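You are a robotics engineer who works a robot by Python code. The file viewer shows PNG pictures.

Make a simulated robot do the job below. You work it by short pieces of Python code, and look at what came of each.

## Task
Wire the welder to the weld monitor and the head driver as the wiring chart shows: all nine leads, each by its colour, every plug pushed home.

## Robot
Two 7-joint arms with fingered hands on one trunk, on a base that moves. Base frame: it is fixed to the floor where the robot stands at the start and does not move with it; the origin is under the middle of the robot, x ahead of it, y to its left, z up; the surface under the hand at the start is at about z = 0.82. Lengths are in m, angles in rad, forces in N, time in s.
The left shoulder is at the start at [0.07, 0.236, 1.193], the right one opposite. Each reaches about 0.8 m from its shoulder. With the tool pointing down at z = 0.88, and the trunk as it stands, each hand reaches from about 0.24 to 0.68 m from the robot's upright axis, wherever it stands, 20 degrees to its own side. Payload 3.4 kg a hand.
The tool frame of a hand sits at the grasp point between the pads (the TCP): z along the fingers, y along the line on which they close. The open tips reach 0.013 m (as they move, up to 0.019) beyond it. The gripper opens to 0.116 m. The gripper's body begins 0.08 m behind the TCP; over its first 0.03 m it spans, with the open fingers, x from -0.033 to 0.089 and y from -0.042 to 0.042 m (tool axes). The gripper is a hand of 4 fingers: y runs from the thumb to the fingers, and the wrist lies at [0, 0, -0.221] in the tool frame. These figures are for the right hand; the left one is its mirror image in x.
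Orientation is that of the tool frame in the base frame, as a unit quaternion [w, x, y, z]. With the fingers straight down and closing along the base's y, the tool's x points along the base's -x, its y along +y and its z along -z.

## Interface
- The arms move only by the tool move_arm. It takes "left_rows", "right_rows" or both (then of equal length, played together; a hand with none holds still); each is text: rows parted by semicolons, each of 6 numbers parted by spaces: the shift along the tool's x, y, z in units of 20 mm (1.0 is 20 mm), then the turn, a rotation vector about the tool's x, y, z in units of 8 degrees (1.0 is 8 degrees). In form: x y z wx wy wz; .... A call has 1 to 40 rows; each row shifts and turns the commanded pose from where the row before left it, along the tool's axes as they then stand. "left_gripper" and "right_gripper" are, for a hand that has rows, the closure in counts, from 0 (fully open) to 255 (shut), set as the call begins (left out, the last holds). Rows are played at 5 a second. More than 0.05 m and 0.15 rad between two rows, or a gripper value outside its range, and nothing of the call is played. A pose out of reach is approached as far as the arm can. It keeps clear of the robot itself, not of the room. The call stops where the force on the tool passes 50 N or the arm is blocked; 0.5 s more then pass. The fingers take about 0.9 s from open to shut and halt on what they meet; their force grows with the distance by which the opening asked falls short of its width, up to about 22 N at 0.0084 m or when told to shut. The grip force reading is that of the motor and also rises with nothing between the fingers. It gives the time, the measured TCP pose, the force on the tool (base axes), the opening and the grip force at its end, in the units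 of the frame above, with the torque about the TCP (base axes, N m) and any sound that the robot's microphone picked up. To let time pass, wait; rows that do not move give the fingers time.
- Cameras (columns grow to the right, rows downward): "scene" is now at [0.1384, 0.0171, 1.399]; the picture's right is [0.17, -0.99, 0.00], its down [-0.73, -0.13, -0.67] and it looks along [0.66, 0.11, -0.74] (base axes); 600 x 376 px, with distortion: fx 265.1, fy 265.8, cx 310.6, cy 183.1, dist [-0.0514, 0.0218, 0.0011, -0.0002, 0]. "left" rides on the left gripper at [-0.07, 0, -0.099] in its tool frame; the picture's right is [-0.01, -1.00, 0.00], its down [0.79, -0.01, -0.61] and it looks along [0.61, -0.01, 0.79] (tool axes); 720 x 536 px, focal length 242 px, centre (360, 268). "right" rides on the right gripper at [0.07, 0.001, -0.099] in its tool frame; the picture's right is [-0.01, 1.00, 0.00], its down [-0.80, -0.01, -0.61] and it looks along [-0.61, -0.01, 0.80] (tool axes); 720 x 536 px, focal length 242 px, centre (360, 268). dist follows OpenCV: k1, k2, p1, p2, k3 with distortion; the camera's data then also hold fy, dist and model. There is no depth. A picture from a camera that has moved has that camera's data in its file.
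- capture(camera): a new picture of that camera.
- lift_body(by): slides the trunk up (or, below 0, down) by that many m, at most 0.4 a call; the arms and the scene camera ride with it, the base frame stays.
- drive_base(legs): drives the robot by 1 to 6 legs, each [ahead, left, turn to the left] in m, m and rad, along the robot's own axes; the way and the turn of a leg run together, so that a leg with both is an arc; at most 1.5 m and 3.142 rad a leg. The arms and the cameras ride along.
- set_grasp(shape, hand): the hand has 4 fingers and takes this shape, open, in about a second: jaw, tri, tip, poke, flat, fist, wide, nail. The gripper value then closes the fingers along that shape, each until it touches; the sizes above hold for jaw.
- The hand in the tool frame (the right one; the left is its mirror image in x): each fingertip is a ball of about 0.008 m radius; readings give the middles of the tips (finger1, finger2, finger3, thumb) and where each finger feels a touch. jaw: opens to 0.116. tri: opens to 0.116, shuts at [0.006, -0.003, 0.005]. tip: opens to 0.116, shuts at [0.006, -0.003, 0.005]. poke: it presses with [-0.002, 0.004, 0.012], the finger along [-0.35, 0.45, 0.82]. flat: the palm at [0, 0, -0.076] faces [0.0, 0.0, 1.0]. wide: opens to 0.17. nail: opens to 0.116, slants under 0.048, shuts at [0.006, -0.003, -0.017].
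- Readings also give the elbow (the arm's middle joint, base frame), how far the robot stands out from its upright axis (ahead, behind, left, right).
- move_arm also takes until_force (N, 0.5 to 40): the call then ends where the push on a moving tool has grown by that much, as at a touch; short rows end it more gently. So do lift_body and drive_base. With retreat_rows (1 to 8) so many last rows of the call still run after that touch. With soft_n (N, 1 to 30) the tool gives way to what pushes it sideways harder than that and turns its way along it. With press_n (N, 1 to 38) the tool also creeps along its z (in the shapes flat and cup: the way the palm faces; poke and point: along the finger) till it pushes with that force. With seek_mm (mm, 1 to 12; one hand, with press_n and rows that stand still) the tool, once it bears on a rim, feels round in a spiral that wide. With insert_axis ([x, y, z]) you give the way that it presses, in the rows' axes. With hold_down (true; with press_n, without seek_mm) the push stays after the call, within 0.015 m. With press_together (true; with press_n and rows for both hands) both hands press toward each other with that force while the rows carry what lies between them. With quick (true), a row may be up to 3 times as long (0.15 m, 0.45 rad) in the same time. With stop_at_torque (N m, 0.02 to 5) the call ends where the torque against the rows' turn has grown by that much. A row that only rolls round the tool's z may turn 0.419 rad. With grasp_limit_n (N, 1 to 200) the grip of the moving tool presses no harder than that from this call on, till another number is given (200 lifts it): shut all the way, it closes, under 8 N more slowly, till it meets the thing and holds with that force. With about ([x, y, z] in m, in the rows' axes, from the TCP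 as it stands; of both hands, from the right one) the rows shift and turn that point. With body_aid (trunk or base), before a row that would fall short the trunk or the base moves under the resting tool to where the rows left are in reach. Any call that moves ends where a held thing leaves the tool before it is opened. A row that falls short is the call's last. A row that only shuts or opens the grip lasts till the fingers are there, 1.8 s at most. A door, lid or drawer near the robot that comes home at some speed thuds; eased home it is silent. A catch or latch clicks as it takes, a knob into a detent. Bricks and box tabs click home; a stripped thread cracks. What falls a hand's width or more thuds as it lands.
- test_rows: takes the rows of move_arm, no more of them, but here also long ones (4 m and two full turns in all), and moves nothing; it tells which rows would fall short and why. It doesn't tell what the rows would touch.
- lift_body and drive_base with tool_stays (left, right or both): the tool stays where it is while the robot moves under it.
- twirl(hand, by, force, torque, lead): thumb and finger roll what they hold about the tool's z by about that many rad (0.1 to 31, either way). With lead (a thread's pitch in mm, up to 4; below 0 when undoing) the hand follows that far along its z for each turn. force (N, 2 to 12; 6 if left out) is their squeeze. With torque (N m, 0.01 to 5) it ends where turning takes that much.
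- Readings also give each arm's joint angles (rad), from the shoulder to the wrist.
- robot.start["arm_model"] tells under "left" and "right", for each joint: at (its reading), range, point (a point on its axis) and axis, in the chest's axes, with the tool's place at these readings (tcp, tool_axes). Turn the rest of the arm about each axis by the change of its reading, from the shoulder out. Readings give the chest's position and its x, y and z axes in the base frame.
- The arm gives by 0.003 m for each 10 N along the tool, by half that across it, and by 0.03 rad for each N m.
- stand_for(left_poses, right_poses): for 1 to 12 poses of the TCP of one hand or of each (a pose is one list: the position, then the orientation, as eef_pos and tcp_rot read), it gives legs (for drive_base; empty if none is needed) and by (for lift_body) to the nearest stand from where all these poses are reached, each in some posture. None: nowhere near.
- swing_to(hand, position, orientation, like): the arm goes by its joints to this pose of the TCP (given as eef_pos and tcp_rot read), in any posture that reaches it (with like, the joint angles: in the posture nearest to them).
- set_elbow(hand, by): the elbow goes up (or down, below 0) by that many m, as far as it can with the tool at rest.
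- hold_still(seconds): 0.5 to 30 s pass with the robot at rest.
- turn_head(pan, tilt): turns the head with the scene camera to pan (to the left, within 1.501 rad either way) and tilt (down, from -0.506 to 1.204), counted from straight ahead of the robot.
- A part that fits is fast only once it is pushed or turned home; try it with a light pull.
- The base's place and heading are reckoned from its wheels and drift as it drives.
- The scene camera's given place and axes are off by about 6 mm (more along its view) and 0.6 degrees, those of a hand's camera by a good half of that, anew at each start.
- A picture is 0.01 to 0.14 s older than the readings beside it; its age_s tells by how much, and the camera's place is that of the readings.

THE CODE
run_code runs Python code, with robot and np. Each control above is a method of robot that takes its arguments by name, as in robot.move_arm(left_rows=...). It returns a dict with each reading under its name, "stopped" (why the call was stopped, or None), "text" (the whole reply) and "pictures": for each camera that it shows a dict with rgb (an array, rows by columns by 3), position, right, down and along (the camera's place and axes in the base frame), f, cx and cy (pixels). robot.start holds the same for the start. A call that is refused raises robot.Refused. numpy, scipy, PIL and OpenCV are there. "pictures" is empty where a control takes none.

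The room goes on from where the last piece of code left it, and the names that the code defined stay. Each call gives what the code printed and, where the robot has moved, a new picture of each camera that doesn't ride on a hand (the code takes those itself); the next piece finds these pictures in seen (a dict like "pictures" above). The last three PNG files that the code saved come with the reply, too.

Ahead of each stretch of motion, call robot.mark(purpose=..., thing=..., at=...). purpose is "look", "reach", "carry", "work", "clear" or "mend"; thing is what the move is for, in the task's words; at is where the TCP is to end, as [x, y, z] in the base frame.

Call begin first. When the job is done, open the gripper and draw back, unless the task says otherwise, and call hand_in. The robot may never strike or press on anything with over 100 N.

Request:
begin()

```text
The code runs in /workdir/runs/start0.
clock: 0.0
left_eef_pos: [0.4219, 0.403, 1.2161]
left_tcp_rot: [-0.003, -0.001, 1.0, 0.0]
left_contact_force: [-1.7, 0.6, -0.6]
left_torque: [0.01, -0.03, 0.0]
left_width: 0.1158
left_finger_force: 0.2
left_shape: jaw
left_fingertips: [[-0.019, 0.066, 0.0051], [0.0188, 0.0659, 0.0054], [0.0192, -0.0658, 0.0054], [-0.0192, -0.0654, 0.005]]
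left_joint angles: [-0.171, 2.232, 0.435, 1.525, -0.916, 1.773, -1.342]
left_elbow: [0.1255, 0.446, 1.363]
right_eef_pos: [0.4682, -0.097, 1.256]
right_tcp_rot: [-0.002, -0.001, 1.0, -0.001]
right_contact_force: [-1.2, 1.0, 2.4]
right_torque: [-0.19, 0.0, -0.09]
right_width: 0.1159
right_finger_force: 0.0
right_shape: jaw
right_fingertips: [[0.019, 0.0661, 0.0052], [-0.0187, 0.0658, 0.0053], [-0.0192, -0.0659, 0.004], [0.0197, -0.0664, 0.005]]
right_joint angles: [2.145, 0.374, -1.48, 1.234, 2.011, -2.009, -0.588]
right_elbow: [0.2921, -0.3065, 1.342]
trunk travel left (down, up): [-0.7, 0.24]
robot x, y, heading: [0.0007, 0.0016, -0.001]
stands out: [0.519, 0.263, 0.519, 0.375]
chest position: [0.0052, 0.0028, 1.1934]
chest axes: [[1.0, 0.0009, -0.0045], [-0.0009, 1.0, -0.0019], [0.0045, 0.0019, 1.0]]
head pan, tilt: [0.169, 0.831]
at 0 s; pictures: scene
```

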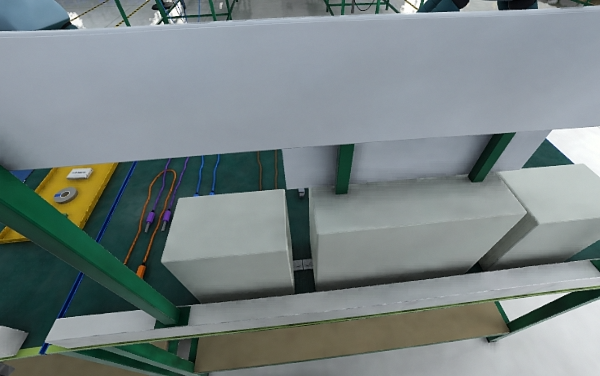

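```python
from PIL import Image
import json
print({k:v for k,v in robot.start.items() if k not in('pictures','text')})
def save(p,name,scale=1):
    im=Image.fromarray(p['rgb'])
    if scale!=1: im=im.resize((int(im.width*scale),int(im.height*scale)),Image.LANCZOS)
    im.save(name)
for c in ['left','right','scene']:
    r=robot.capture(camera=c)
    p=r['pictures'][c]
    print({k:v for k,v in p.items() if k!='rgb'})
    save(p,c+'.png',2 if c=='scene' else 1.5)
```

```text
{'stopped': None, 'clock': 0.0, 'left_eef_pos': [0.4219, 0.403, 1.2161], 'left_tcp_rot': [-0.003, -0.001, 1.0, 0.0], 'left_contact_force': [-1.7, 0.6, -0.6], 'left_torque': [0.01, -0.03, 0.0], 'left_width': 0.1158, 'left_finger_force': 0.2, 'left_shape': 'jaw', 'left_fingertips': [[-0.019, 0.066, 0.0051], [0.0188, 0.0659, 0.0054], [0.0192, -0.0658, 0.0054], [-0.0192, -0.0654, 0.005]], 'left_joint angles': [-0.171, 2.232, 0.435, 1.525, -0.916, 1.773, -1.342], 'left_elbow': [0.1255, 0.446, 1.363], 'right_eef_pos': [0.4682, -0.097, 1.256], 'right_tcp_rot': [-0.002, -0.001, 1.0, -0.001], 'right_contact_force': [-1.2, 1.0, 2.4], 'right_torque': [-0.19, 0.0, -0.09], 'right_width': 0.1159, 'right_finger_force': 0.0, 'right_shape': 'jaw', 'right_fingertips': [[0.019, 0.0661, 0.0052], [-0.0187, 0.0658, 0.0053], [-0.0192, -0.0659, 0.004], [0.0197, -0.0664, 0.005]], 'right_joint angles': [2.145, 0.374, -1.48, 1.234, 2.011, -2.009, -0.588], 'right_elbow': [0.2921, -0.3065, 1.342], 'trunk travel left (down, up)': [-0.7, 0.24], 'robot x, y, heading': [0.0007, 0.0016, -0.001], 'stands out': [0.519, 0.263, 0.519, 0.375], 'chest position': [0.0052, 0.0028, 1.1934], 'chest axes': [[1.0, 0.0009, -0.0045], [-0.0009, 1.0, -0.0019], [0.0045, 0.0019, 1.0]], 'head pan, tilt': [0.169, 0.831], 'arm_model': {'left': {'at': [-0.17087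, 2.23158, 0.43424, 1.52472, -0.91665, 1.77273, -1.34268], 'range': [[-1.15192, 2.96706], [-0.40143, 2.56563], [-2.56563, 2.56563], [0.03491, 2.51327], [-2.86234, 2.86234], [-2.00713, 2.00713], [-3.00197, 3.00197]], 'point': [[0.0647, 0.1669, 0.0007], [0.0647, 0.2338, 0.0008], [0.0731, 0.2985, 0.0506], [0.1197, 0.442, 0.1719], [0.214, 0.4434, 0.2089], [0.4107, 0.3976, 0.2511], [0.411, 0.3977, 0.1961]], 'axis': [[0.0, -1.0, -0.0019], [0.9862, 0.0003, -0.1655], [-0.1016, -0.7884, -0.6068], [0.2963, 0.5583, -0.7749], [-0.9533, 0.222, -0.2046], [0.2262, 0.9741, 0.003], [-0.0047, -0.002, 1.0]], 'slides': [False, False, False, False, False, False, False], 'tcp': [0.4118, 0.398, 0.0297], 'tool_axes': [[-1.0, 0.0, -0.0047], [0.0, 1.0, 0.002], [0.0047, 0.002, -1.0]]}, 'right': {'at': [2.14414, 0.37385, -1.48074, 1.23342, 2.01132, -2.00905, -0.588], 'range': [[-1.15192, 2.96706], [-0.40143, 2.56563], [-2.56563, 2.56563], [0.03491, 2.51327], [-2.86234, 2.86234], [-2.00713, 2.00713], [-3.00197, 3.00197]], 'point': [[0.0647, -0.1715, 0.0001], [0.0647, -0.2384, -0.0001], [0.1287, -0.2684, 0.0416], [0.2853, -0.3119, 0.1467], [0.3525, -0.2575, 0.1994], [0.4555, -0.102, 0.2879], [0.4558, -0.1019, 0.2329]], 'axis': [[0.0, -1.0, -0.0019], [0.5462, 0.0016, -0.8376], [0.7798, -0.3662, 0.5078], [-0.5715, -0.0854, 0.8161], [0.4992, 0.7532, 0.4284], [0.8328, -0.5536, 0.0029], [0.0048, 0.0021, -1.0]], 'slides': [False, False, False, False, False, False, False], 'tcp': [0.4566, -0.1016, 0.0664], 'tool_axes': [[-1.0, -0.0013, -0.0048], [-0.0013, 1.0, 0.0021], [0.0048, 0.0021, -1.0]]}}}
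{'position': array([0.4923, 0.4043, 1.3154]), 'right': array([ 0.0099, -0.9999,  0.0015]), 'down': array([-0.7917, -0.0069,  0.6108]), 'along': array([-0.6107, -0.0072, -0.7918]), 'f': 242.4, 'cx': 360.0, 'cy': 268.0, 'age_s': 0.038}
{'position': array([ 0.3987, -0.0953,  1.3551]), 'right': array([ 0.0079,  1.    , -0.0015]), 'down': array([ 0.7985, -0.0054,  0.6019]), 'along': array([ 0.6019, -0.0061, -0.7985]), 'f': 242.4, 'cx': 360.0, 'cy': 268.0, 'age_s': 0.048}
{'position': array([0.1384, 0.0171, 1.399 ]), 'right': array([ 0.17  , -0.9854,  0.0011]), 'down': array([-0.7309, -0.1269, -0.6706]), 'along': array([ 0.661 ,  0.1132, -0.7418]), 'f': 265.1, 'cx': 310.6, 'cy': 183.1, 'fy': 265.8, 'dist': array([-0.0514,  0.0218,  0.0011, -0.0002,  0.    ]), 'model': 'radial', 'age_s': 0.018}
at 0 s; pictures: left.png, right.png, scene.png
```

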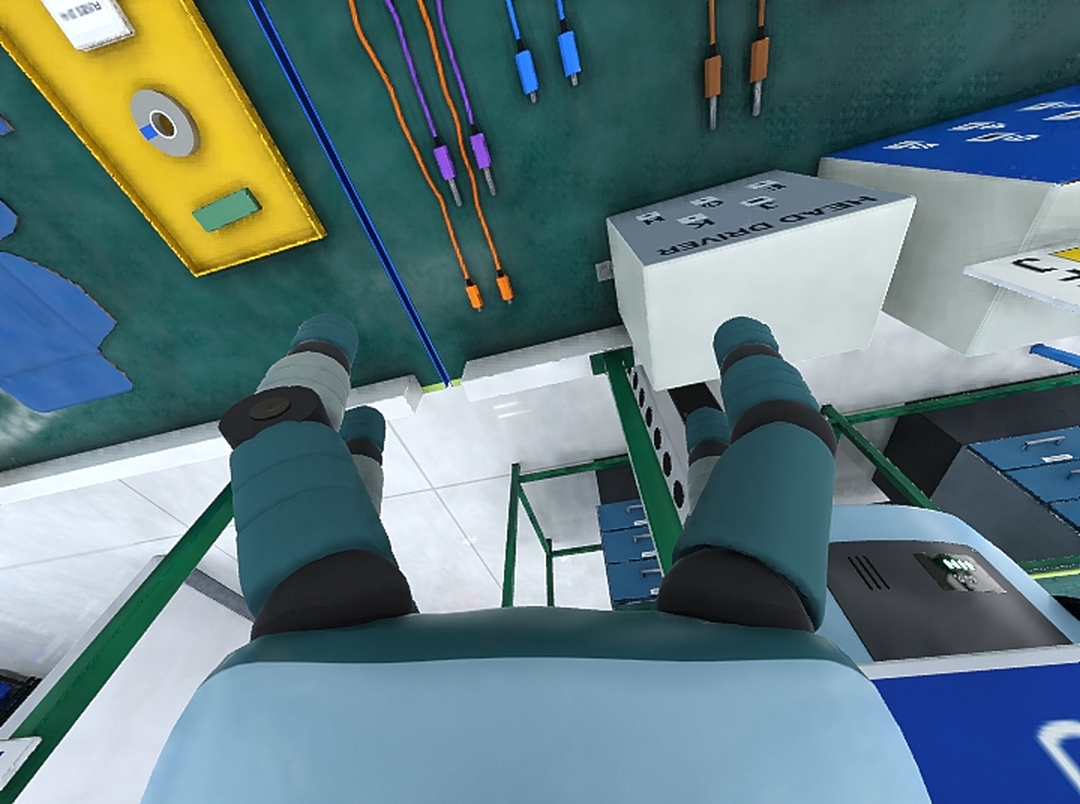

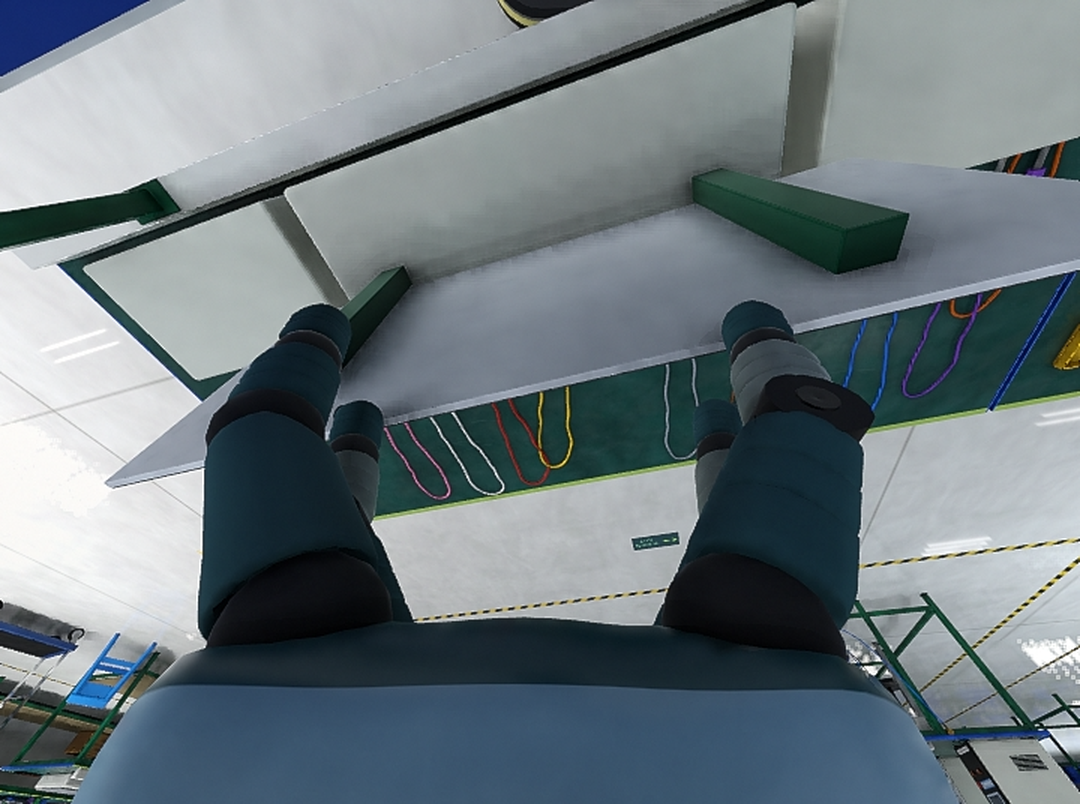

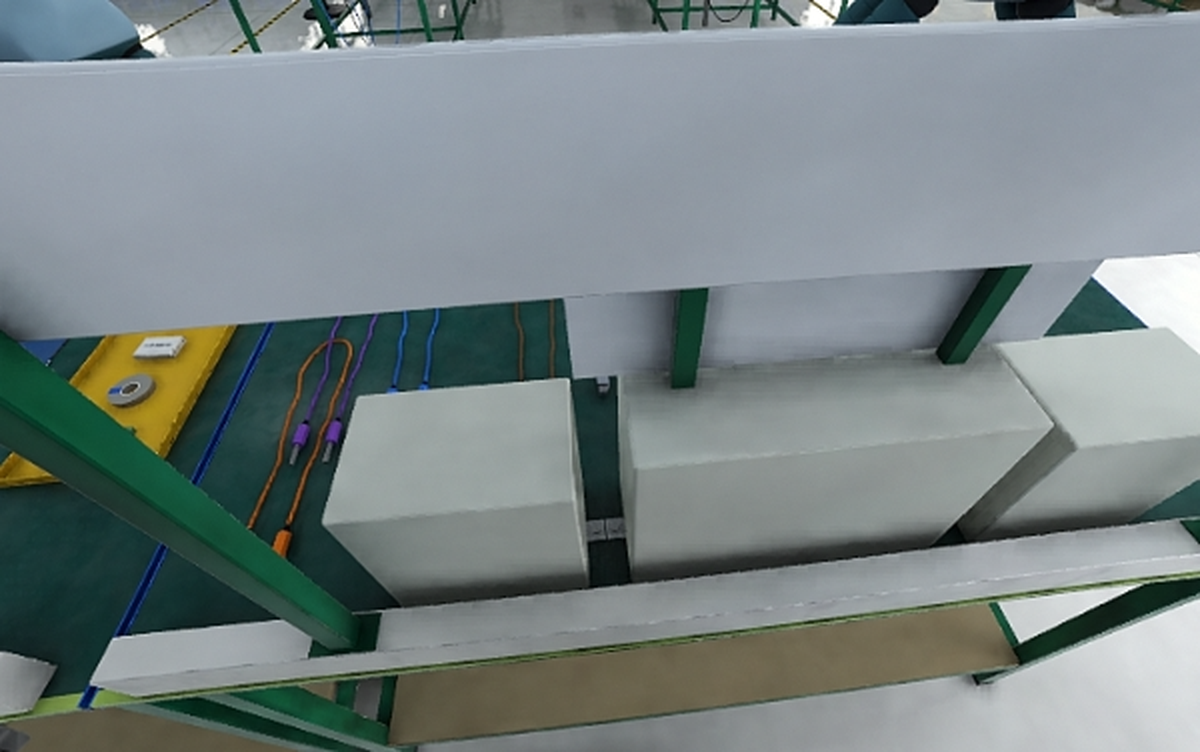

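```python
import cv2
from scipy.spatial.transform import Rotation as Rot
np.set_printoptions(precision=4,suppress=True,linewidth=160)
P0={c:robot.capture(camera=c)['pictures'][c] for c in ['left','right','scene']}
def Kof(p):
    return np.array([[p['f'],0,p['cx']],[0,p.get('fy',p['f']),p['cy']],[0,0,1.]])
def Dof(p):
    return np.array(p.get('dist',np.zeros(5)),float)
def Rof(p):
    return np.stack([p['right'],p['down'],p['along']],1)
def ray(p,u,v):
    x=cv2.undistortPoints(np.array([[[u,v]]],float),Kof(p),Dof(p))[0,0]
    d=Rof(p)@np.array([x[0],x[1],1.]); return np.array(p['position']),d/np.linalg.norm(d)
def onz(p,u,v,z):
    o,d=ray(p,u,v); return o+d*(z-o[2])/d[2]
def onplane(p,u,v,p0,n):
    o,d=ray(p,u,v); return o+d*np.dot(np.array(p0)-o,n)/np.dot(d,n)
def proj(p,X):
    X=np.atleast_2d(np.array(X,float)); Xc=(X-p['position'])@Rof(p)
    uv,_=cv2.projectPoints(Xc,np.zeros(3),np.zeros(3),Kof(p),Dof(p)); return uv[:,0,:]
def tri(obs):
    A=np.zeros((3,3));b=np.zeros(3);rs=[]
    for p,u,v in obs:
        o,d=ray(p,u,v);M=np.eye(3)-np.outer(d,d);A+=M;b+=M@o;rs.append((o,M))
    X=np.linalg.solve(A,b); return X,[round(float(np.linalg.norm(M@(X-o))),4) for o,M in rs]
S,L,R=P0['scene'],P0['left'],P0['right']
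print('purple plug1',tri([(S,301/2,436/2),(L,444/1.5,162/1.5)]))
print('purple plug2',tri([(S,334/2,432/2),(L,481/1.5,150/1.5)]))
print('tape',tri([(S,130/2,389/2),(L,163/1.5,123/1.5)]))
print('HD top back left',tri([(S,322/2,526/2),(L,654/1.5,390/1.5)]))
print('HD top front left',tri([(S,357/2,396/2),(L,645/1.5,266/1.5)]))
print('HD top front right',tri([(S,570/2,378/2),(L,916/1.5,197/1.5)]))
print('post foot',tri([(S,683/2,388/2),(R,694/1.5,190/1.5)]))
for uv in [(0,720),(100,702),(600,655),(1200,568)]:
    print('back edge',onz(S,uv[0]/2,uv[1]/2,0.82))
for uv in [(375,518),(690,465),(990,410),(1080,393)]:
    print('front edge',onz(R,uv[0]/1.5,uv[1]/1.5,0.82))
print('corner',onz(R,58/1.5,264/1.5,0.82))
for uv in [(0,62),(600,38),(1200,15),(0,338),(600,295),(1200,252)]:
    print('banner ray',ray(S,uv[0]/2,uv[1]/2)[1])
for uv in [(878,680),(1080,655)]:
    print('banner L ray',ray(L,uv[0]/1.5,uv[1]/1.5))
for uv in [(0,78),(130,0)]:
    print('banner R ray',ray(R,uv[0]/1.5,uv[1]/1.5))
```

```text
purple plug1 (array([0.4572, 0.5103, 0.8179]), [0.0038, 0.0038])
purple plug2 (array([0.4691, 0.4666, 0.821 ]), [0.0038, 0.0038])
tape (array([0.4888, 0.8077, 0.8194]), [0.0031, 0.0031])
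HD top back left (array([0.2762, 0.2821, 1.0104]), [0.0029, 0.0029])
HD top front left (array([0.4012, 0.3163, 1.0133]), [0.0017, 0.0017])
HD top front right (array([0.4541, 0.1239, 1.0133]), [0.0044, 0.0044])
post foot (array([0.4351, 0.0151, 1.0495]), [0.0014, 0.0014])
back edge [0.1213 0.5992 0.82  ]
back edge [0.1463 0.5219 0.82  ]
back edge [0.27   0.0605 0.82  ]
back edge [ 0.4665 -0.5864  0.82  ]
front edge [ 1.1522 -0.503   0.82  ]
front edge [0.9713 0.217  0.82  ]
front edge [0.8265 0.7418 0.82  ]
front edge [0.7883 0.8751 0.82  ]
corner [ 0.5492 -0.7895  0.82  ]
banner ray [ 0.5316  0.8208 -0.2092]
banner ray [ 0.9423  0.1972 -0.2705]
banner ray [ 0.8179 -0.5489 -0.1725]
banner ray [ 0.3172  0.8347 -0.4501]
banner ray [ 0.745   0.168  -0.6456]
banner ray [ 0.6669 -0.6361 -0.388 ]
banner L ray (array([0.4923, 0.4043, 1.3154]), array([-0.7713, -0.602 , -0.2067]))
banner L ray (array([0.4923, 0.4043, 1.3154]), array([-0.5971, -0.7794, -0.1898]))
banner R ray (array([ 0.3987, -0.0953,  1.3551]), array([-0.0607, -0.7432, -0.6663]))
banner R ray (array([ 0.3987, -0.0953,  1.3551]), array([-0.1551, -0.6033, -0.7823]))
at 0 s; pictures: none, as the robot has not moved
```

```python
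robot.mark(purpose="look",thing="the way round the bench",at=[0.468,-0.097,1.256])
r=robot.turn_head(pan=0.0,tilt=0.05)
H1=robot.capture(camera='scene')['pictures']['scene']; save(H1,'h1.png',2)
r=robot.turn_head(pan=-1.45,tilt=0.5)
H2=robot.capture(camera='scene')['pictures']['scene']; save(H2,'h2.png',2)
print(r['text'])
```

```text
clock: 3.5
left_eef_pos: [0.42, 0.4024, 1.2184]
left_tcp_rot: [-0.003, 0.0, 1.0, 0.0]
left_contact_force: [0.4, -0.6, -0.4]
left_torque: [-0.02, 0.01, 0.03]
left_width: 0.1158
left_finger_force: 0.1
left_shape: jaw
left_fingertips: [[-0.019, 0.066, 0.0051], [0.0188, 0.0659, 0.0054], [0.0192, -0.0658, 0.0054], [-0.0192, -0.0654, 0.005]]
left_joint angles: [-0.169, 2.231, 0.433, 1.527, -0.916, 1.775, -1.342]
left_elbow: [0.1242, 0.445, 1.3616]
right_eef_pos: [0.4649, -0.098, 1.2588]
right_tcp_rot: [-0.001, -0.001, 1.0, -0.001]
right_contact_force: [-0.3, 0.1, -1.0]
right_torque: [-0.03, 0.0, -0.02]
right_width: 0.1159
right_finger_force: 0.0
right_shape: jaw
right_fingertips: [[0.019, 0.0661, 0.0052], [-0.0187, 0.0658, 0.0053], [-0.0192, -0.0659, 0.004], [0.0197, -0.0664, 0.005]]
right_joint angles: [2.145, 0.374, -1.48, 1.236, 2.012, -2.011, -0.585]
right_elbow: [0.292, -0.3084, 1.339]
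trunk travel left (down, up): [-0.7, 0.24]
robot x, y, heading: [0.0007, 0.0016, -0.001]
stands out: [0.515, 0.263, 0.518, 0.376]
chest position: [0.0034, 0.0016, 1.1939]
chest axes: [[1.0, 0.0009, -0.0025], [-0.0009, 1.0, -0.0009], [0.0025, 0.0009, 1.0]]
head pan, tilt: [-1.45, 0.501]
at 3 s; pictures: scene, h1.png, h2.png
```

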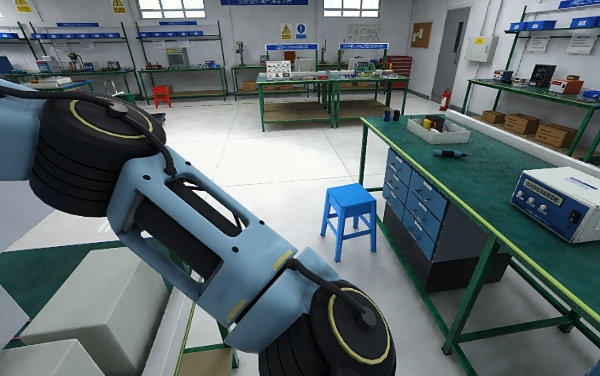

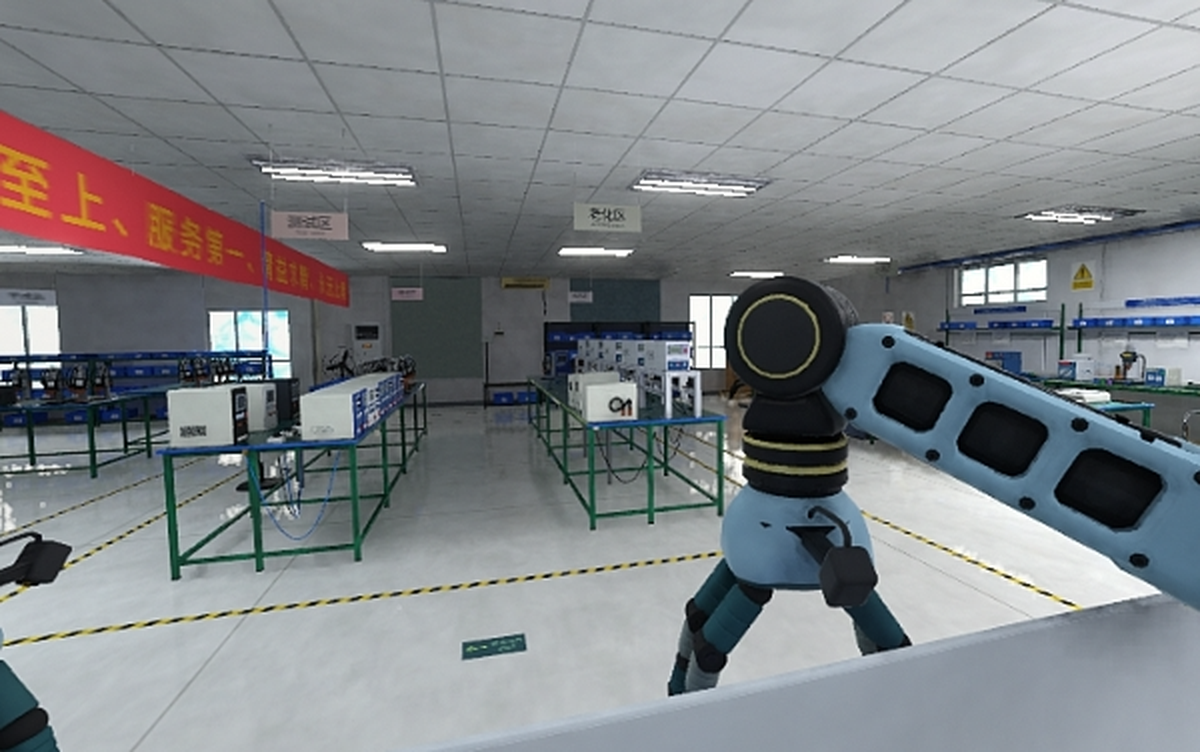

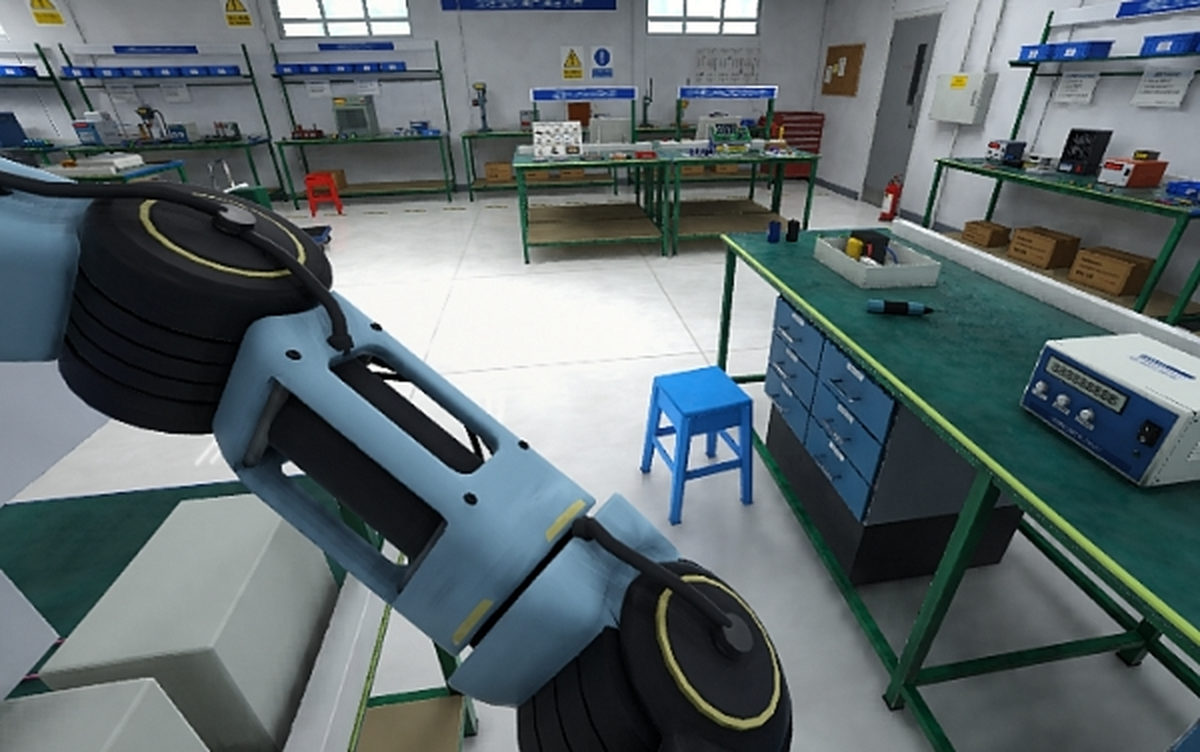

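```python
th=np.radians(16.1); n=np.array([np.cos(th),np.sin(th),0]); tt=np.array([-np.sin(th),np.cos(th),0])
def st(X): return np.array([X@n,X@tt,X[2]])
for nm,uv,z in [('stool f1',(675,522),0),('stool f2',(746,503),0),('stool f3',(645,472),0),('stool f4',(711,457),0),('rear bench leg',(892,705),0),('rear far leg',(720,385),0),
  ('rear edge a',(722,237),.82),('rear edge b',(1200,630),.82),('rear edge c',(985,462),.82),('own end a',(0,505),.82),('own end b',(240,481),.82),('own leg',(468,735),0),('far bench leg',(527,263),0),('far bench leg',(667,256),0)]:
    print(nm,st(onz(H2,uv[0]/2,uv[1]/2,z)))
for nm,uv,z in [('opp leg',(175,579),0),('opp leg',(357,562),0),('opp leg',(593,530),0),('opp leg',(721,516),0),('tape',(400,595),0),('sign',(495,645),0),('tape r',(1075,607),0)]:
    print(nm,st(onz(H1,uv[0]/2,uv[1]/2,z)))
def onS(p,u,v,s): return st(onplane(p,u,v,n*s,n))
for s in (0.30,0.32,0.34):
  print(s,[onS(H1,u/2,v/2,s) for u,v in [(500,745),(1160,595)]],[onS(S,u/2,v/2,s) for u,v in [(0,62),(600,38),(1200,15),(0,338),(1200,252)]])
print(tri([(S,350/2,650/2),(L,612/1.5,365/1.5)]))
print(st(np.array(r['left_elbow'])),st(np.array(r['right_elbow'])),st(np.array(r['left_eef_pos'])),st(np.array(r['right_eef_pos'])))
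```

```text
stool f1 [-0.389  -1.4869  0.    ]
stool f2 [-0.6831 -1.5392  0.    ]
stool f3 [-0.3356 -1.7801  0.    ]
stool f4 [-0.6353 -1.8317  0.    ]
rear bench leg [-0.7925 -0.7538  0.    ]
rear far leg [-0.8675 -2.4076  0.    ]
rear edge a [-0.7654 -2.3049  0.82  ]
rear edge b [-0.7637 -0.4037  0.82  ]
rear edge c [-0.7454 -0.7462  0.82  ]
own end a [ 0.9453 -0.9011  0.82  ]
own end b [ 0.5805 -0.903   0.82  ]
own leg [ 0.3003 -0.8586  0.    ]
far bench leg [ 0.1337 -4.6816  0.    ]
far bench leg [-1.1289 -4.6952  0.    ]
opp leg [3.89   1.7497 0.    ]
opp leg [3.8808 0.7105 0.    ]
opp leg [ 4.0569 -0.934   0.    ]
opp leg [ 4.0774 -2.0323  0.    ]
tape [3.3249 0.3769 0.    ]
sign [ 2.6707 -0.1299  0.    ]
tape r [ 2.1266 -3.2259  0.    ]
0.3 [array([ 0.3   , -0.0463,  1.3517]), array([ 0.3   , -0.3436,  1.3563])] [array([0.3  , 0.119, 1.353]), array([ 0.3   , -0.0341,  1.3533]), array([ 0.3   , -0.2151,  1.3548]), array([0.3   , 0.1941, 1.2628]), array([ 0.3   , -0.3002,  1.2634])]
0.32 [array([ 0.32  , -0.0472,  1.3359]), array([ 0.32  , -0.3829,  1.3412])] [array([0.32  , 0.1364, 1.3474]), array([ 0.32  , -0.0356,  1.3476]), array([ 0.32  , -0.2389,  1.3494]), array([0.32  , 0.2207, 1.246 ]), array([ 0.32  , -0.3345,  1.2467])]
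0.34 [array([ 0.34  , -0.048 ,  1.3201]), array([ 0.34  , -0.4222,  1.326 ])] [array([0.34  , 0.1537, 1.3417]), array([ 0.34  , -0.0371,  1.342 ]), array([ 0.34  , -0.2627,  1.3439]), array([0.34  , 0.2474, 1.2292]), array([ 0.34  , -0.3687,  1.23  ])]
(array([0.2185, 0.2921, 0.8643]), [0.0064, 0.0064])
[0.2427 0.3931 1.3616] [ 0.195  -0.3773  1.339 ] [0.5151 0.2701 1.2184] [ 0.4195 -0.2231  1.2588]
at 3 s; pictures: none, as the robot has not moved
```

```python
def base_pose(r): return np.array(r['robot x, y, heading'],float)
def W(s,t,hdeg):
    p=n*s+tt*t; return np.array([p[0],p[1],th+np.radians(hdeg)])
def leg(a,b):
    w=(b[2]-a[2]+np.pi)%(2*np.pi)-np.pi
    c,s_=np.cos(a[2]),np.sin(a[2]); d=np.array([[c,s_],[-s_,c]])@(b[:2]-a[:2])
    if abs(w)>1e-4:
        V=np.array([[np.sin(w),-(1-np.cos(w))],[1-np.cos(w),np.sin(w)]])/w; d=np.linalg.solve(V,d)
    return [float(d[0]),float(d[1]),float(w)]
def legs_to(cur,ws):
    out=[]
    for w in ws: out.append(leg(cur,w)); cur=w
    return out
robot.mark(purpose="clear",thing="the sign over the bench",at=[0.465,-0.098,1.475])
r=robot.lift_body(by=0.215)
print(r['stopped'],r['left_eef_pos'],r['right_eef_pos'],r['left_contact_force'],r['right_contact_force'])
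if r['stopped'] is None and r['left_eef_pos'][2]>1.41:
    ws=[W(-0.15,-0.25,-10),W(-0.16,-0.90,0)]
    lg=legs_to(base_pose(r),ws); print(lg)
    e=W(0.40,-1.12,0)
    robot.mark(purpose="reach",thing="the front of the bench",at=[e[0],e[1],1.475])
    r=robot.drive_base(legs=lg)
    print(r['text']); print(st(np.array([*base_pose(r)[:2],0])),np.degrees(base_pose(r)[2]-th))
```

```text
None [0.4197, 0.4014, 1.4336] [0.4647, -0.0965, 1.4709] [-0.7, -0.4, 0.5] [-0.4, 0.8, -0.1]
[[-0.09036380987878598, -0.27915352884475214, 0.10746508437165403], [0.046748598371898695, -0.649221815290619, 0.17453292519943275]]
clock: 12.5
left_eef_pos: [0.3827, -0.3961, 1.434]
left_tcp_rot: [-0.001, -0.145, 0.989, -0.001]
left_contact_force: [-0.1, 0.3, 0.4]
left_torque: [0.0, -0.02, -0.03]
left_width: 0.1158
left_finger_force: 0.1
left_shape: jaw
left_fingertips: [[-0.019, 0.066, 0.0051], [0.0188, 0.0659, 0.0054], [0.0192, -0.0658, 0.0054], [-0.0192, -0.0654, 0.005]]
left_joint angles: [-0.169, 2.229, 0.436, 1.527, -0.918, 1.775, -1.34]
left_elbow: [0.0913, -0.4397, 1.579]
right_eef_pos: [0.5687, -0.8619, 1.4726]
right_tcp_rot: [0.0, -0.146, 0.989, -0.002]
right_contact_force: [-0.9, 0.3, -0.1]
right_torque: [-0.04, 0.03, 0.0]
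right_width: 0.1159
right_finger_force: 0.1
right_shape: jaw
right_fingertips: [[0.019, 0.0661, 0.0052], [-0.0187, 0.0658, 0.0053], [-0.0192, -0.0659, 0.004], [0.0197, -0.0664, 0.005]]
right_joint angles: [2.142, 0.375, -1.477, 1.237, 2.009, -2.011, -0.583]
right_elbow: [0.4632, -1.1189, 1.5533]
trunk travel left (down, up): [-0.915, 0.025]
robot x, y, heading: [0.094, -0.906, 0.29]
stands out: [0.516, 0.263, 0.52, 0.374]
chest position: [0.0992, -0.898, 1.409]
chest axes: [[0.958, 0.2867, -0.0025], [-0.2867, 0.958, -0.0021], [0.0018, 0.0028, 1.0]]
head pan, tilt: [-1.45, 0.501]
[-0.1609 -0.8965  0.    ] 0.515776058793872
at 12 s; pictures: scene
```

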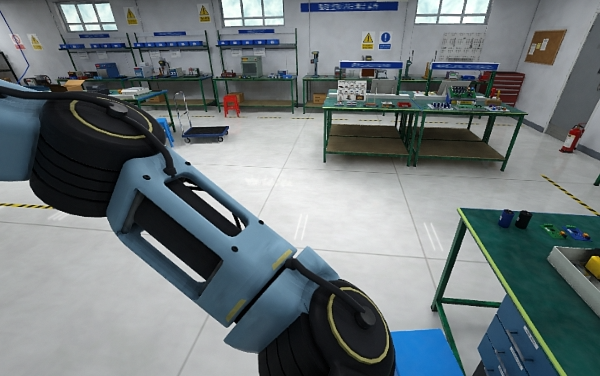

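```python
print('stool top',st(onz(seen['scene'],440,329,0.45)),st(onz(seen['scene'],390,332,0.45)), 'before',st(onz(H2,716/2,367/2,0.45)),st(onz(H2,655/2,377/2,0.45)),st(onz(H2,688/2,415/2,0.45)))
ws=[W(0.28,-1.345,90),W(1.0,-1.37,90)]
lg=legs_to(base_pose(r),ws); print(lg)
e=W(1.1,-0.9,0)
robot.mark(purpose="reach",thing="the front of the bench",at=[e[0],e[1],1.475])
r=robot.drive_base(legs=lg)
print(r['stopped'],st(np.array([*base_pose(r)[:2],0])),np.degrees(base_pose(r)[2]-th))
r=robot.turn_head(pan=0.0,tilt=0.7)
H3=robot.capture(camera='scene')['pictures']['scene']; save(H3,'h3.png',2)
L3=robot.capture(camera='left')['pictures']['left']; save(L3,'l3.png',1.5)
R3=robot.capture(camera='right')['pictures']['right']; save(R3,'r3.png',1.5)
```

```text
stool top [-0.6073 -1.8121  0.45  ] [-0.3682 -1.7688  0.45  ] before [-0.611  -1.8168  0.45  ] [-0.3618 -1.7774  0.45  ] [-0.4157 -1.5139  0.45  ]
[[-0.009049071788993565, -0.6976438469569693, 1.5617943363659839], [-0.02500000000000003, -0.72, 0.0]]
None [ 0.9886 -1.3742  0.    ] 89.66800898114997
at 23 s; pictures: scene, h3.png, l3.png, r3.png
```

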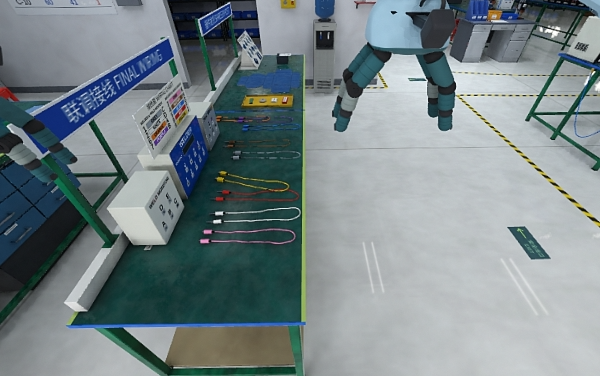

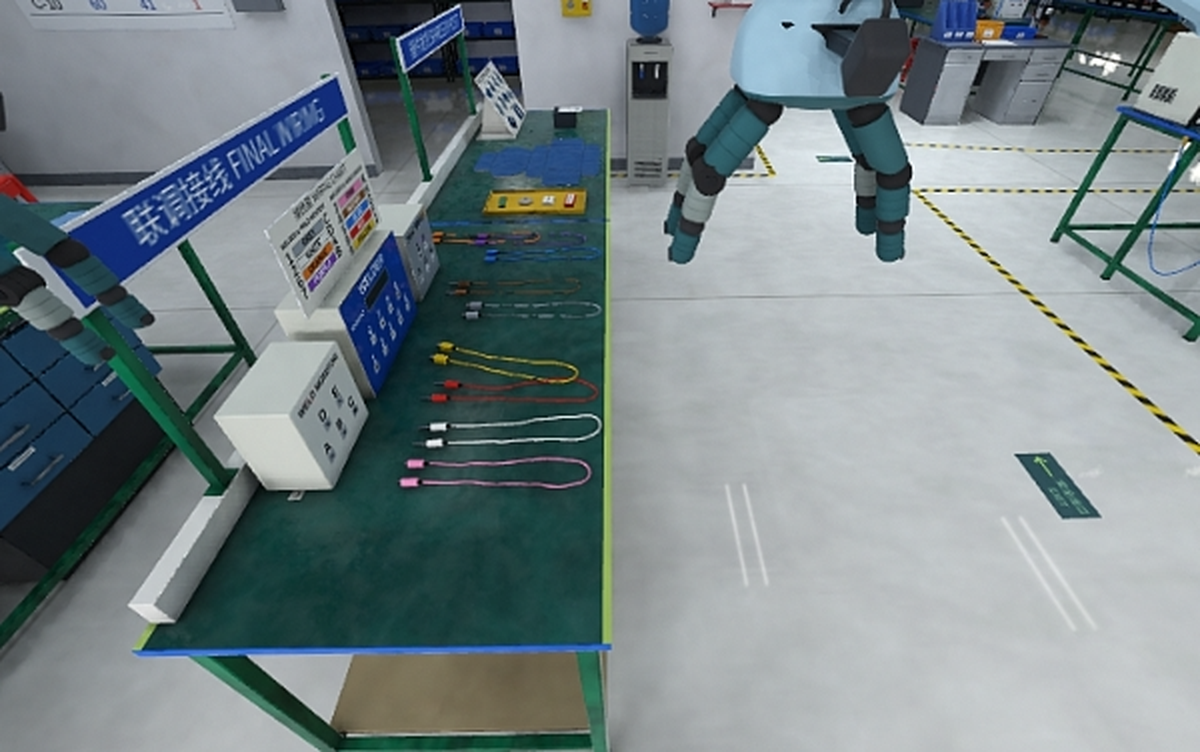

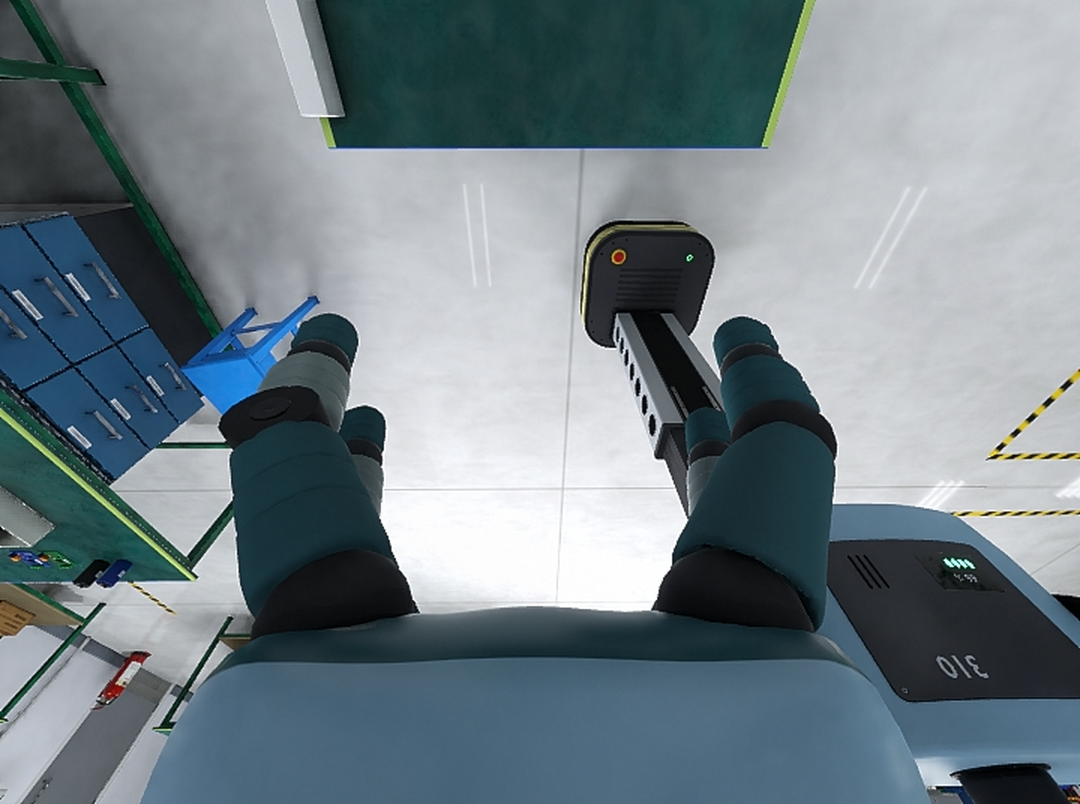

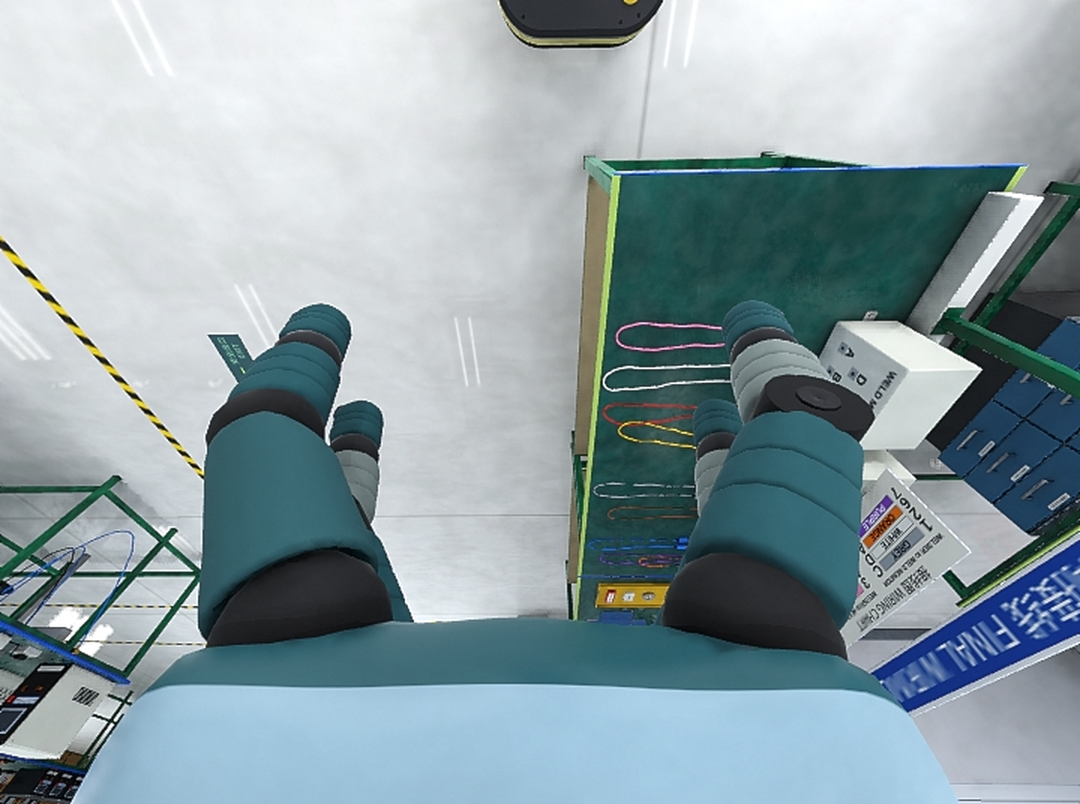

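```python
for nm,uv,z in [('corner f',(611,647),.82),('corner b',(134,651),.82),('edge far',(609,222),.82),('edge far2',(610,110),.82),('pink1',(410,483),.826),('pink2',(415,464),.826),('white1',(434,442),.826),('white2',(437,426),.826),('red1',(440,398),.826),('red2',(452,384),.826),('yel1',(440,358),.826),('yel2',(447,347),.826),('grey1',(472,315),.826),('grey2',(474,306),.826),('WM fl',(333,489),.82),('WM fr',(369,415),.82),('WM bl',(266,490),.82),('W fl',(376,398),.82),('W fr',(417,313),.82),('HD fr',(440,265),.82)]:
    print(nm,st(onz(H3,uv[0]/2,uv[1]/2,z)))
for nm,uv,z in [('or1',(474,296),.826),('or2',(505,288),.826),('pu1',(444,162),.826),('pu2',(481,150),.826),('bl1',(526,72),.826),('bl2',(569,53),.826),('br1',(713,76),.826),('br2',(759,58),.826),('HD fl',(606,218),.82),('HD fr',(780,171),.82),('W',(820,158),.82)]:
    print(nm,st(onz(L,uv[0]/1.5,uv[1]/1.5,z)))
print('HD top',st(np.array([0.4012,0.3163,1.0133])),st(np.array([0.4541,0.1239,1.0133])))
for nm,uv,z in [('corner f',(768,148),.82),('corner b',(329,148),.82),('base',(583,290),.25),('base',(714,255),.25),('base front',(650,221),.25)]:
    print(nm,st(onz(L3,uv[0]/1.5,uv[1]/1.5,z)))
print(st(onz(R3,584/1.5,157/1.5,0)),st(onz(R3,612/1.5,173/1.5,0.82)))
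print(r['text'])
```

```text
corner f [ 0.9792 -0.9122  0.82  ]
corner b [ 0.2796 -0.9211  0.82  ]
edge far [0.9575 0.4944 0.82  ]
edge far2 [0.9432 1.9397 0.82  ]
pink1 [ 0.6011 -0.6223  0.826 ]
pink2 [ 0.5974 -0.5772  0.826 ]
white1 [ 0.6197 -0.521   0.826 ]
white2 [ 0.6144 -0.4772  0.826 ]
red1 [ 0.5992 -0.3935  0.826 ]
red2 [ 0.6149 -0.3481  0.826 ]
yel1 [ 0.5637 -0.2557  0.826 ]
yel2 [ 0.5701 -0.2134  0.826 ]
grey1 [ 0.6028 -0.0771  0.826 ]
grey2 [ 0.5992 -0.0346  0.826 ]
WM fl [ 0.4566 -0.6323  0.82  ]
WM fr [ 0.456  -0.4395  0.82  ]
WM bl [ 0.3298 -0.6354  0.82  ]
W fl [ 0.4528 -0.3871  0.82  ]
W fr [ 0.4486 -0.0577  0.82  ]
HD fr [0.4439 0.1998 0.82  ]
or1 [0.4248 0.3908 0.826 ]
or2 [0.4239 0.3457 0.826 ]
pu1 [0.5791 0.365  0.826 ]
pu2 [0.5784 0.3209 0.826 ]
bl1 [0.6264 0.2542 0.826 ]
bl2 [0.6284 0.2097 0.826 ]
br1 [0.5732 0.0739 0.826 ]
br2 [0.5749 0.0305 0.826 ]
HD fl [0.4719 0.1978 0.82  ]
HD fr [ 0.467  -0.0039  0.82  ]
W [ 0.4682 -0.0462  0.82  ]
HD top [0.4732 0.1926 1.0133] [ 0.4706 -0.0069  1.0133]
corner f [ 0.9591 -0.913   0.82  ]
corner b [ 0.2539 -0.9175  0.82  ]
base [ 0.7506 -1.3587  0.25  ]
base [ 1.1856 -1.2349  0.25  ]
base front [ 0.9483 -1.1312  0.25  ]
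[ 0.9383 -0.8889  0.    ] [ 0.9676 -0.9127  0.82  ]
clock: 22.9
left_eef_pos: [0.8348, -0.7538, 1.4345]
left_tcp_rot: [0.0, 0.798, -0.603, 0.002]
left_contact_force: [0.8, -0.4, 1.1]
left_torque: [-0.01, -0.01, -0.03]
left_width: 0.1158
left_finger_force: 0.1
left_shape: jaw
left_fingertips: [[-0.019, 0.066, 0.0051], [0.0188, 0.0659, 0.0054], [0.0192, -0.0658, 0.0054], [-0.0192, -0.0654, 0.005]]
left_joint angles: [-0.169, 2.229, 0.436, 1.527, -0.918, 1.775, -1.34]
left_elbow: [0.8716, -1.0486, 1.577]
right_eef_pos: [1.3011, -0.5704, 1.4727]
right_tcp_rot: [0.0, 0.799, -0.602, 0.001]
right_contact_force: [0.2, -0.1, -0.2]
right_torque: [0.03, 0.0, 0.02]
right_width: 0.1159
right_finger_force: 0.0
right_shape: jaw
right_fingertips: [[0.019, 0.0661, 0.0052], [-0.0187, 0.0658, 0.0053], [-0.0192, -0.0659, 0.004], [0.0197, -0.0664, 0.005]]
right_joint angles: [2.142, 0.375, -1.477, 1.237, 2.011, -2.011, -0.583]
right_elbow: [1.5544, -0.6829, 1.5562]
trunk travel left (down, up): [-0.915, 0.025]
robot x, y, heading: [1.3309, -1.0462, 1.846]
stands out: [0.516, 0.263, 0.519, 0.376]
chest position: [1.3343, -1.0432, 1.4093]
chest axes: [[-0.2746, 0.9616, -0.0025], [-0.9616, -0.2746, -0.001], [-0.0016, 0.0022, 1.0]]
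head pan, tilt: [-0.002, 0.7]
at 23 s; pictures: none, as the robot has not moved
```

```python
ws=[W(1.42,-0.90,180),W(1.36,-0.22,180)]
lg=legs_to(base_pose(r),ws); print(lg)
e=W(0.89,-0.12,0)
robot.mark(purpose="reach",thing="the front of the welder",at=[e[0],e[1],1.2])
r=robot.drive_base(legs=lg)
print(r['stopped'],st(np.array([*base_pose(r)[:2],0])),np.degrees(base_pose(r)[2]-th))
H4=robot.capture(camera='scene')['pictures']['scene']; save(H4,'h4.png',2)
L4=robot.capture(camera='left')['pictures']['left']; save(L4,'l4.png',1.5)
R4=robot.capture(camera='right')['pictures']['right']; save(R4,'r4.png',1.5)
```

```text
[[0.03571941127640332, -0.7117761591522083, 1.5765906631608804], [0.05999999999999987, -0.6799999999999999, 0.0]]
None [ 1.3466 -0.2255  0.    ] -178.8773095966669
at 31 s; pictures: scene, h4.png, l4.png, r4.png
```

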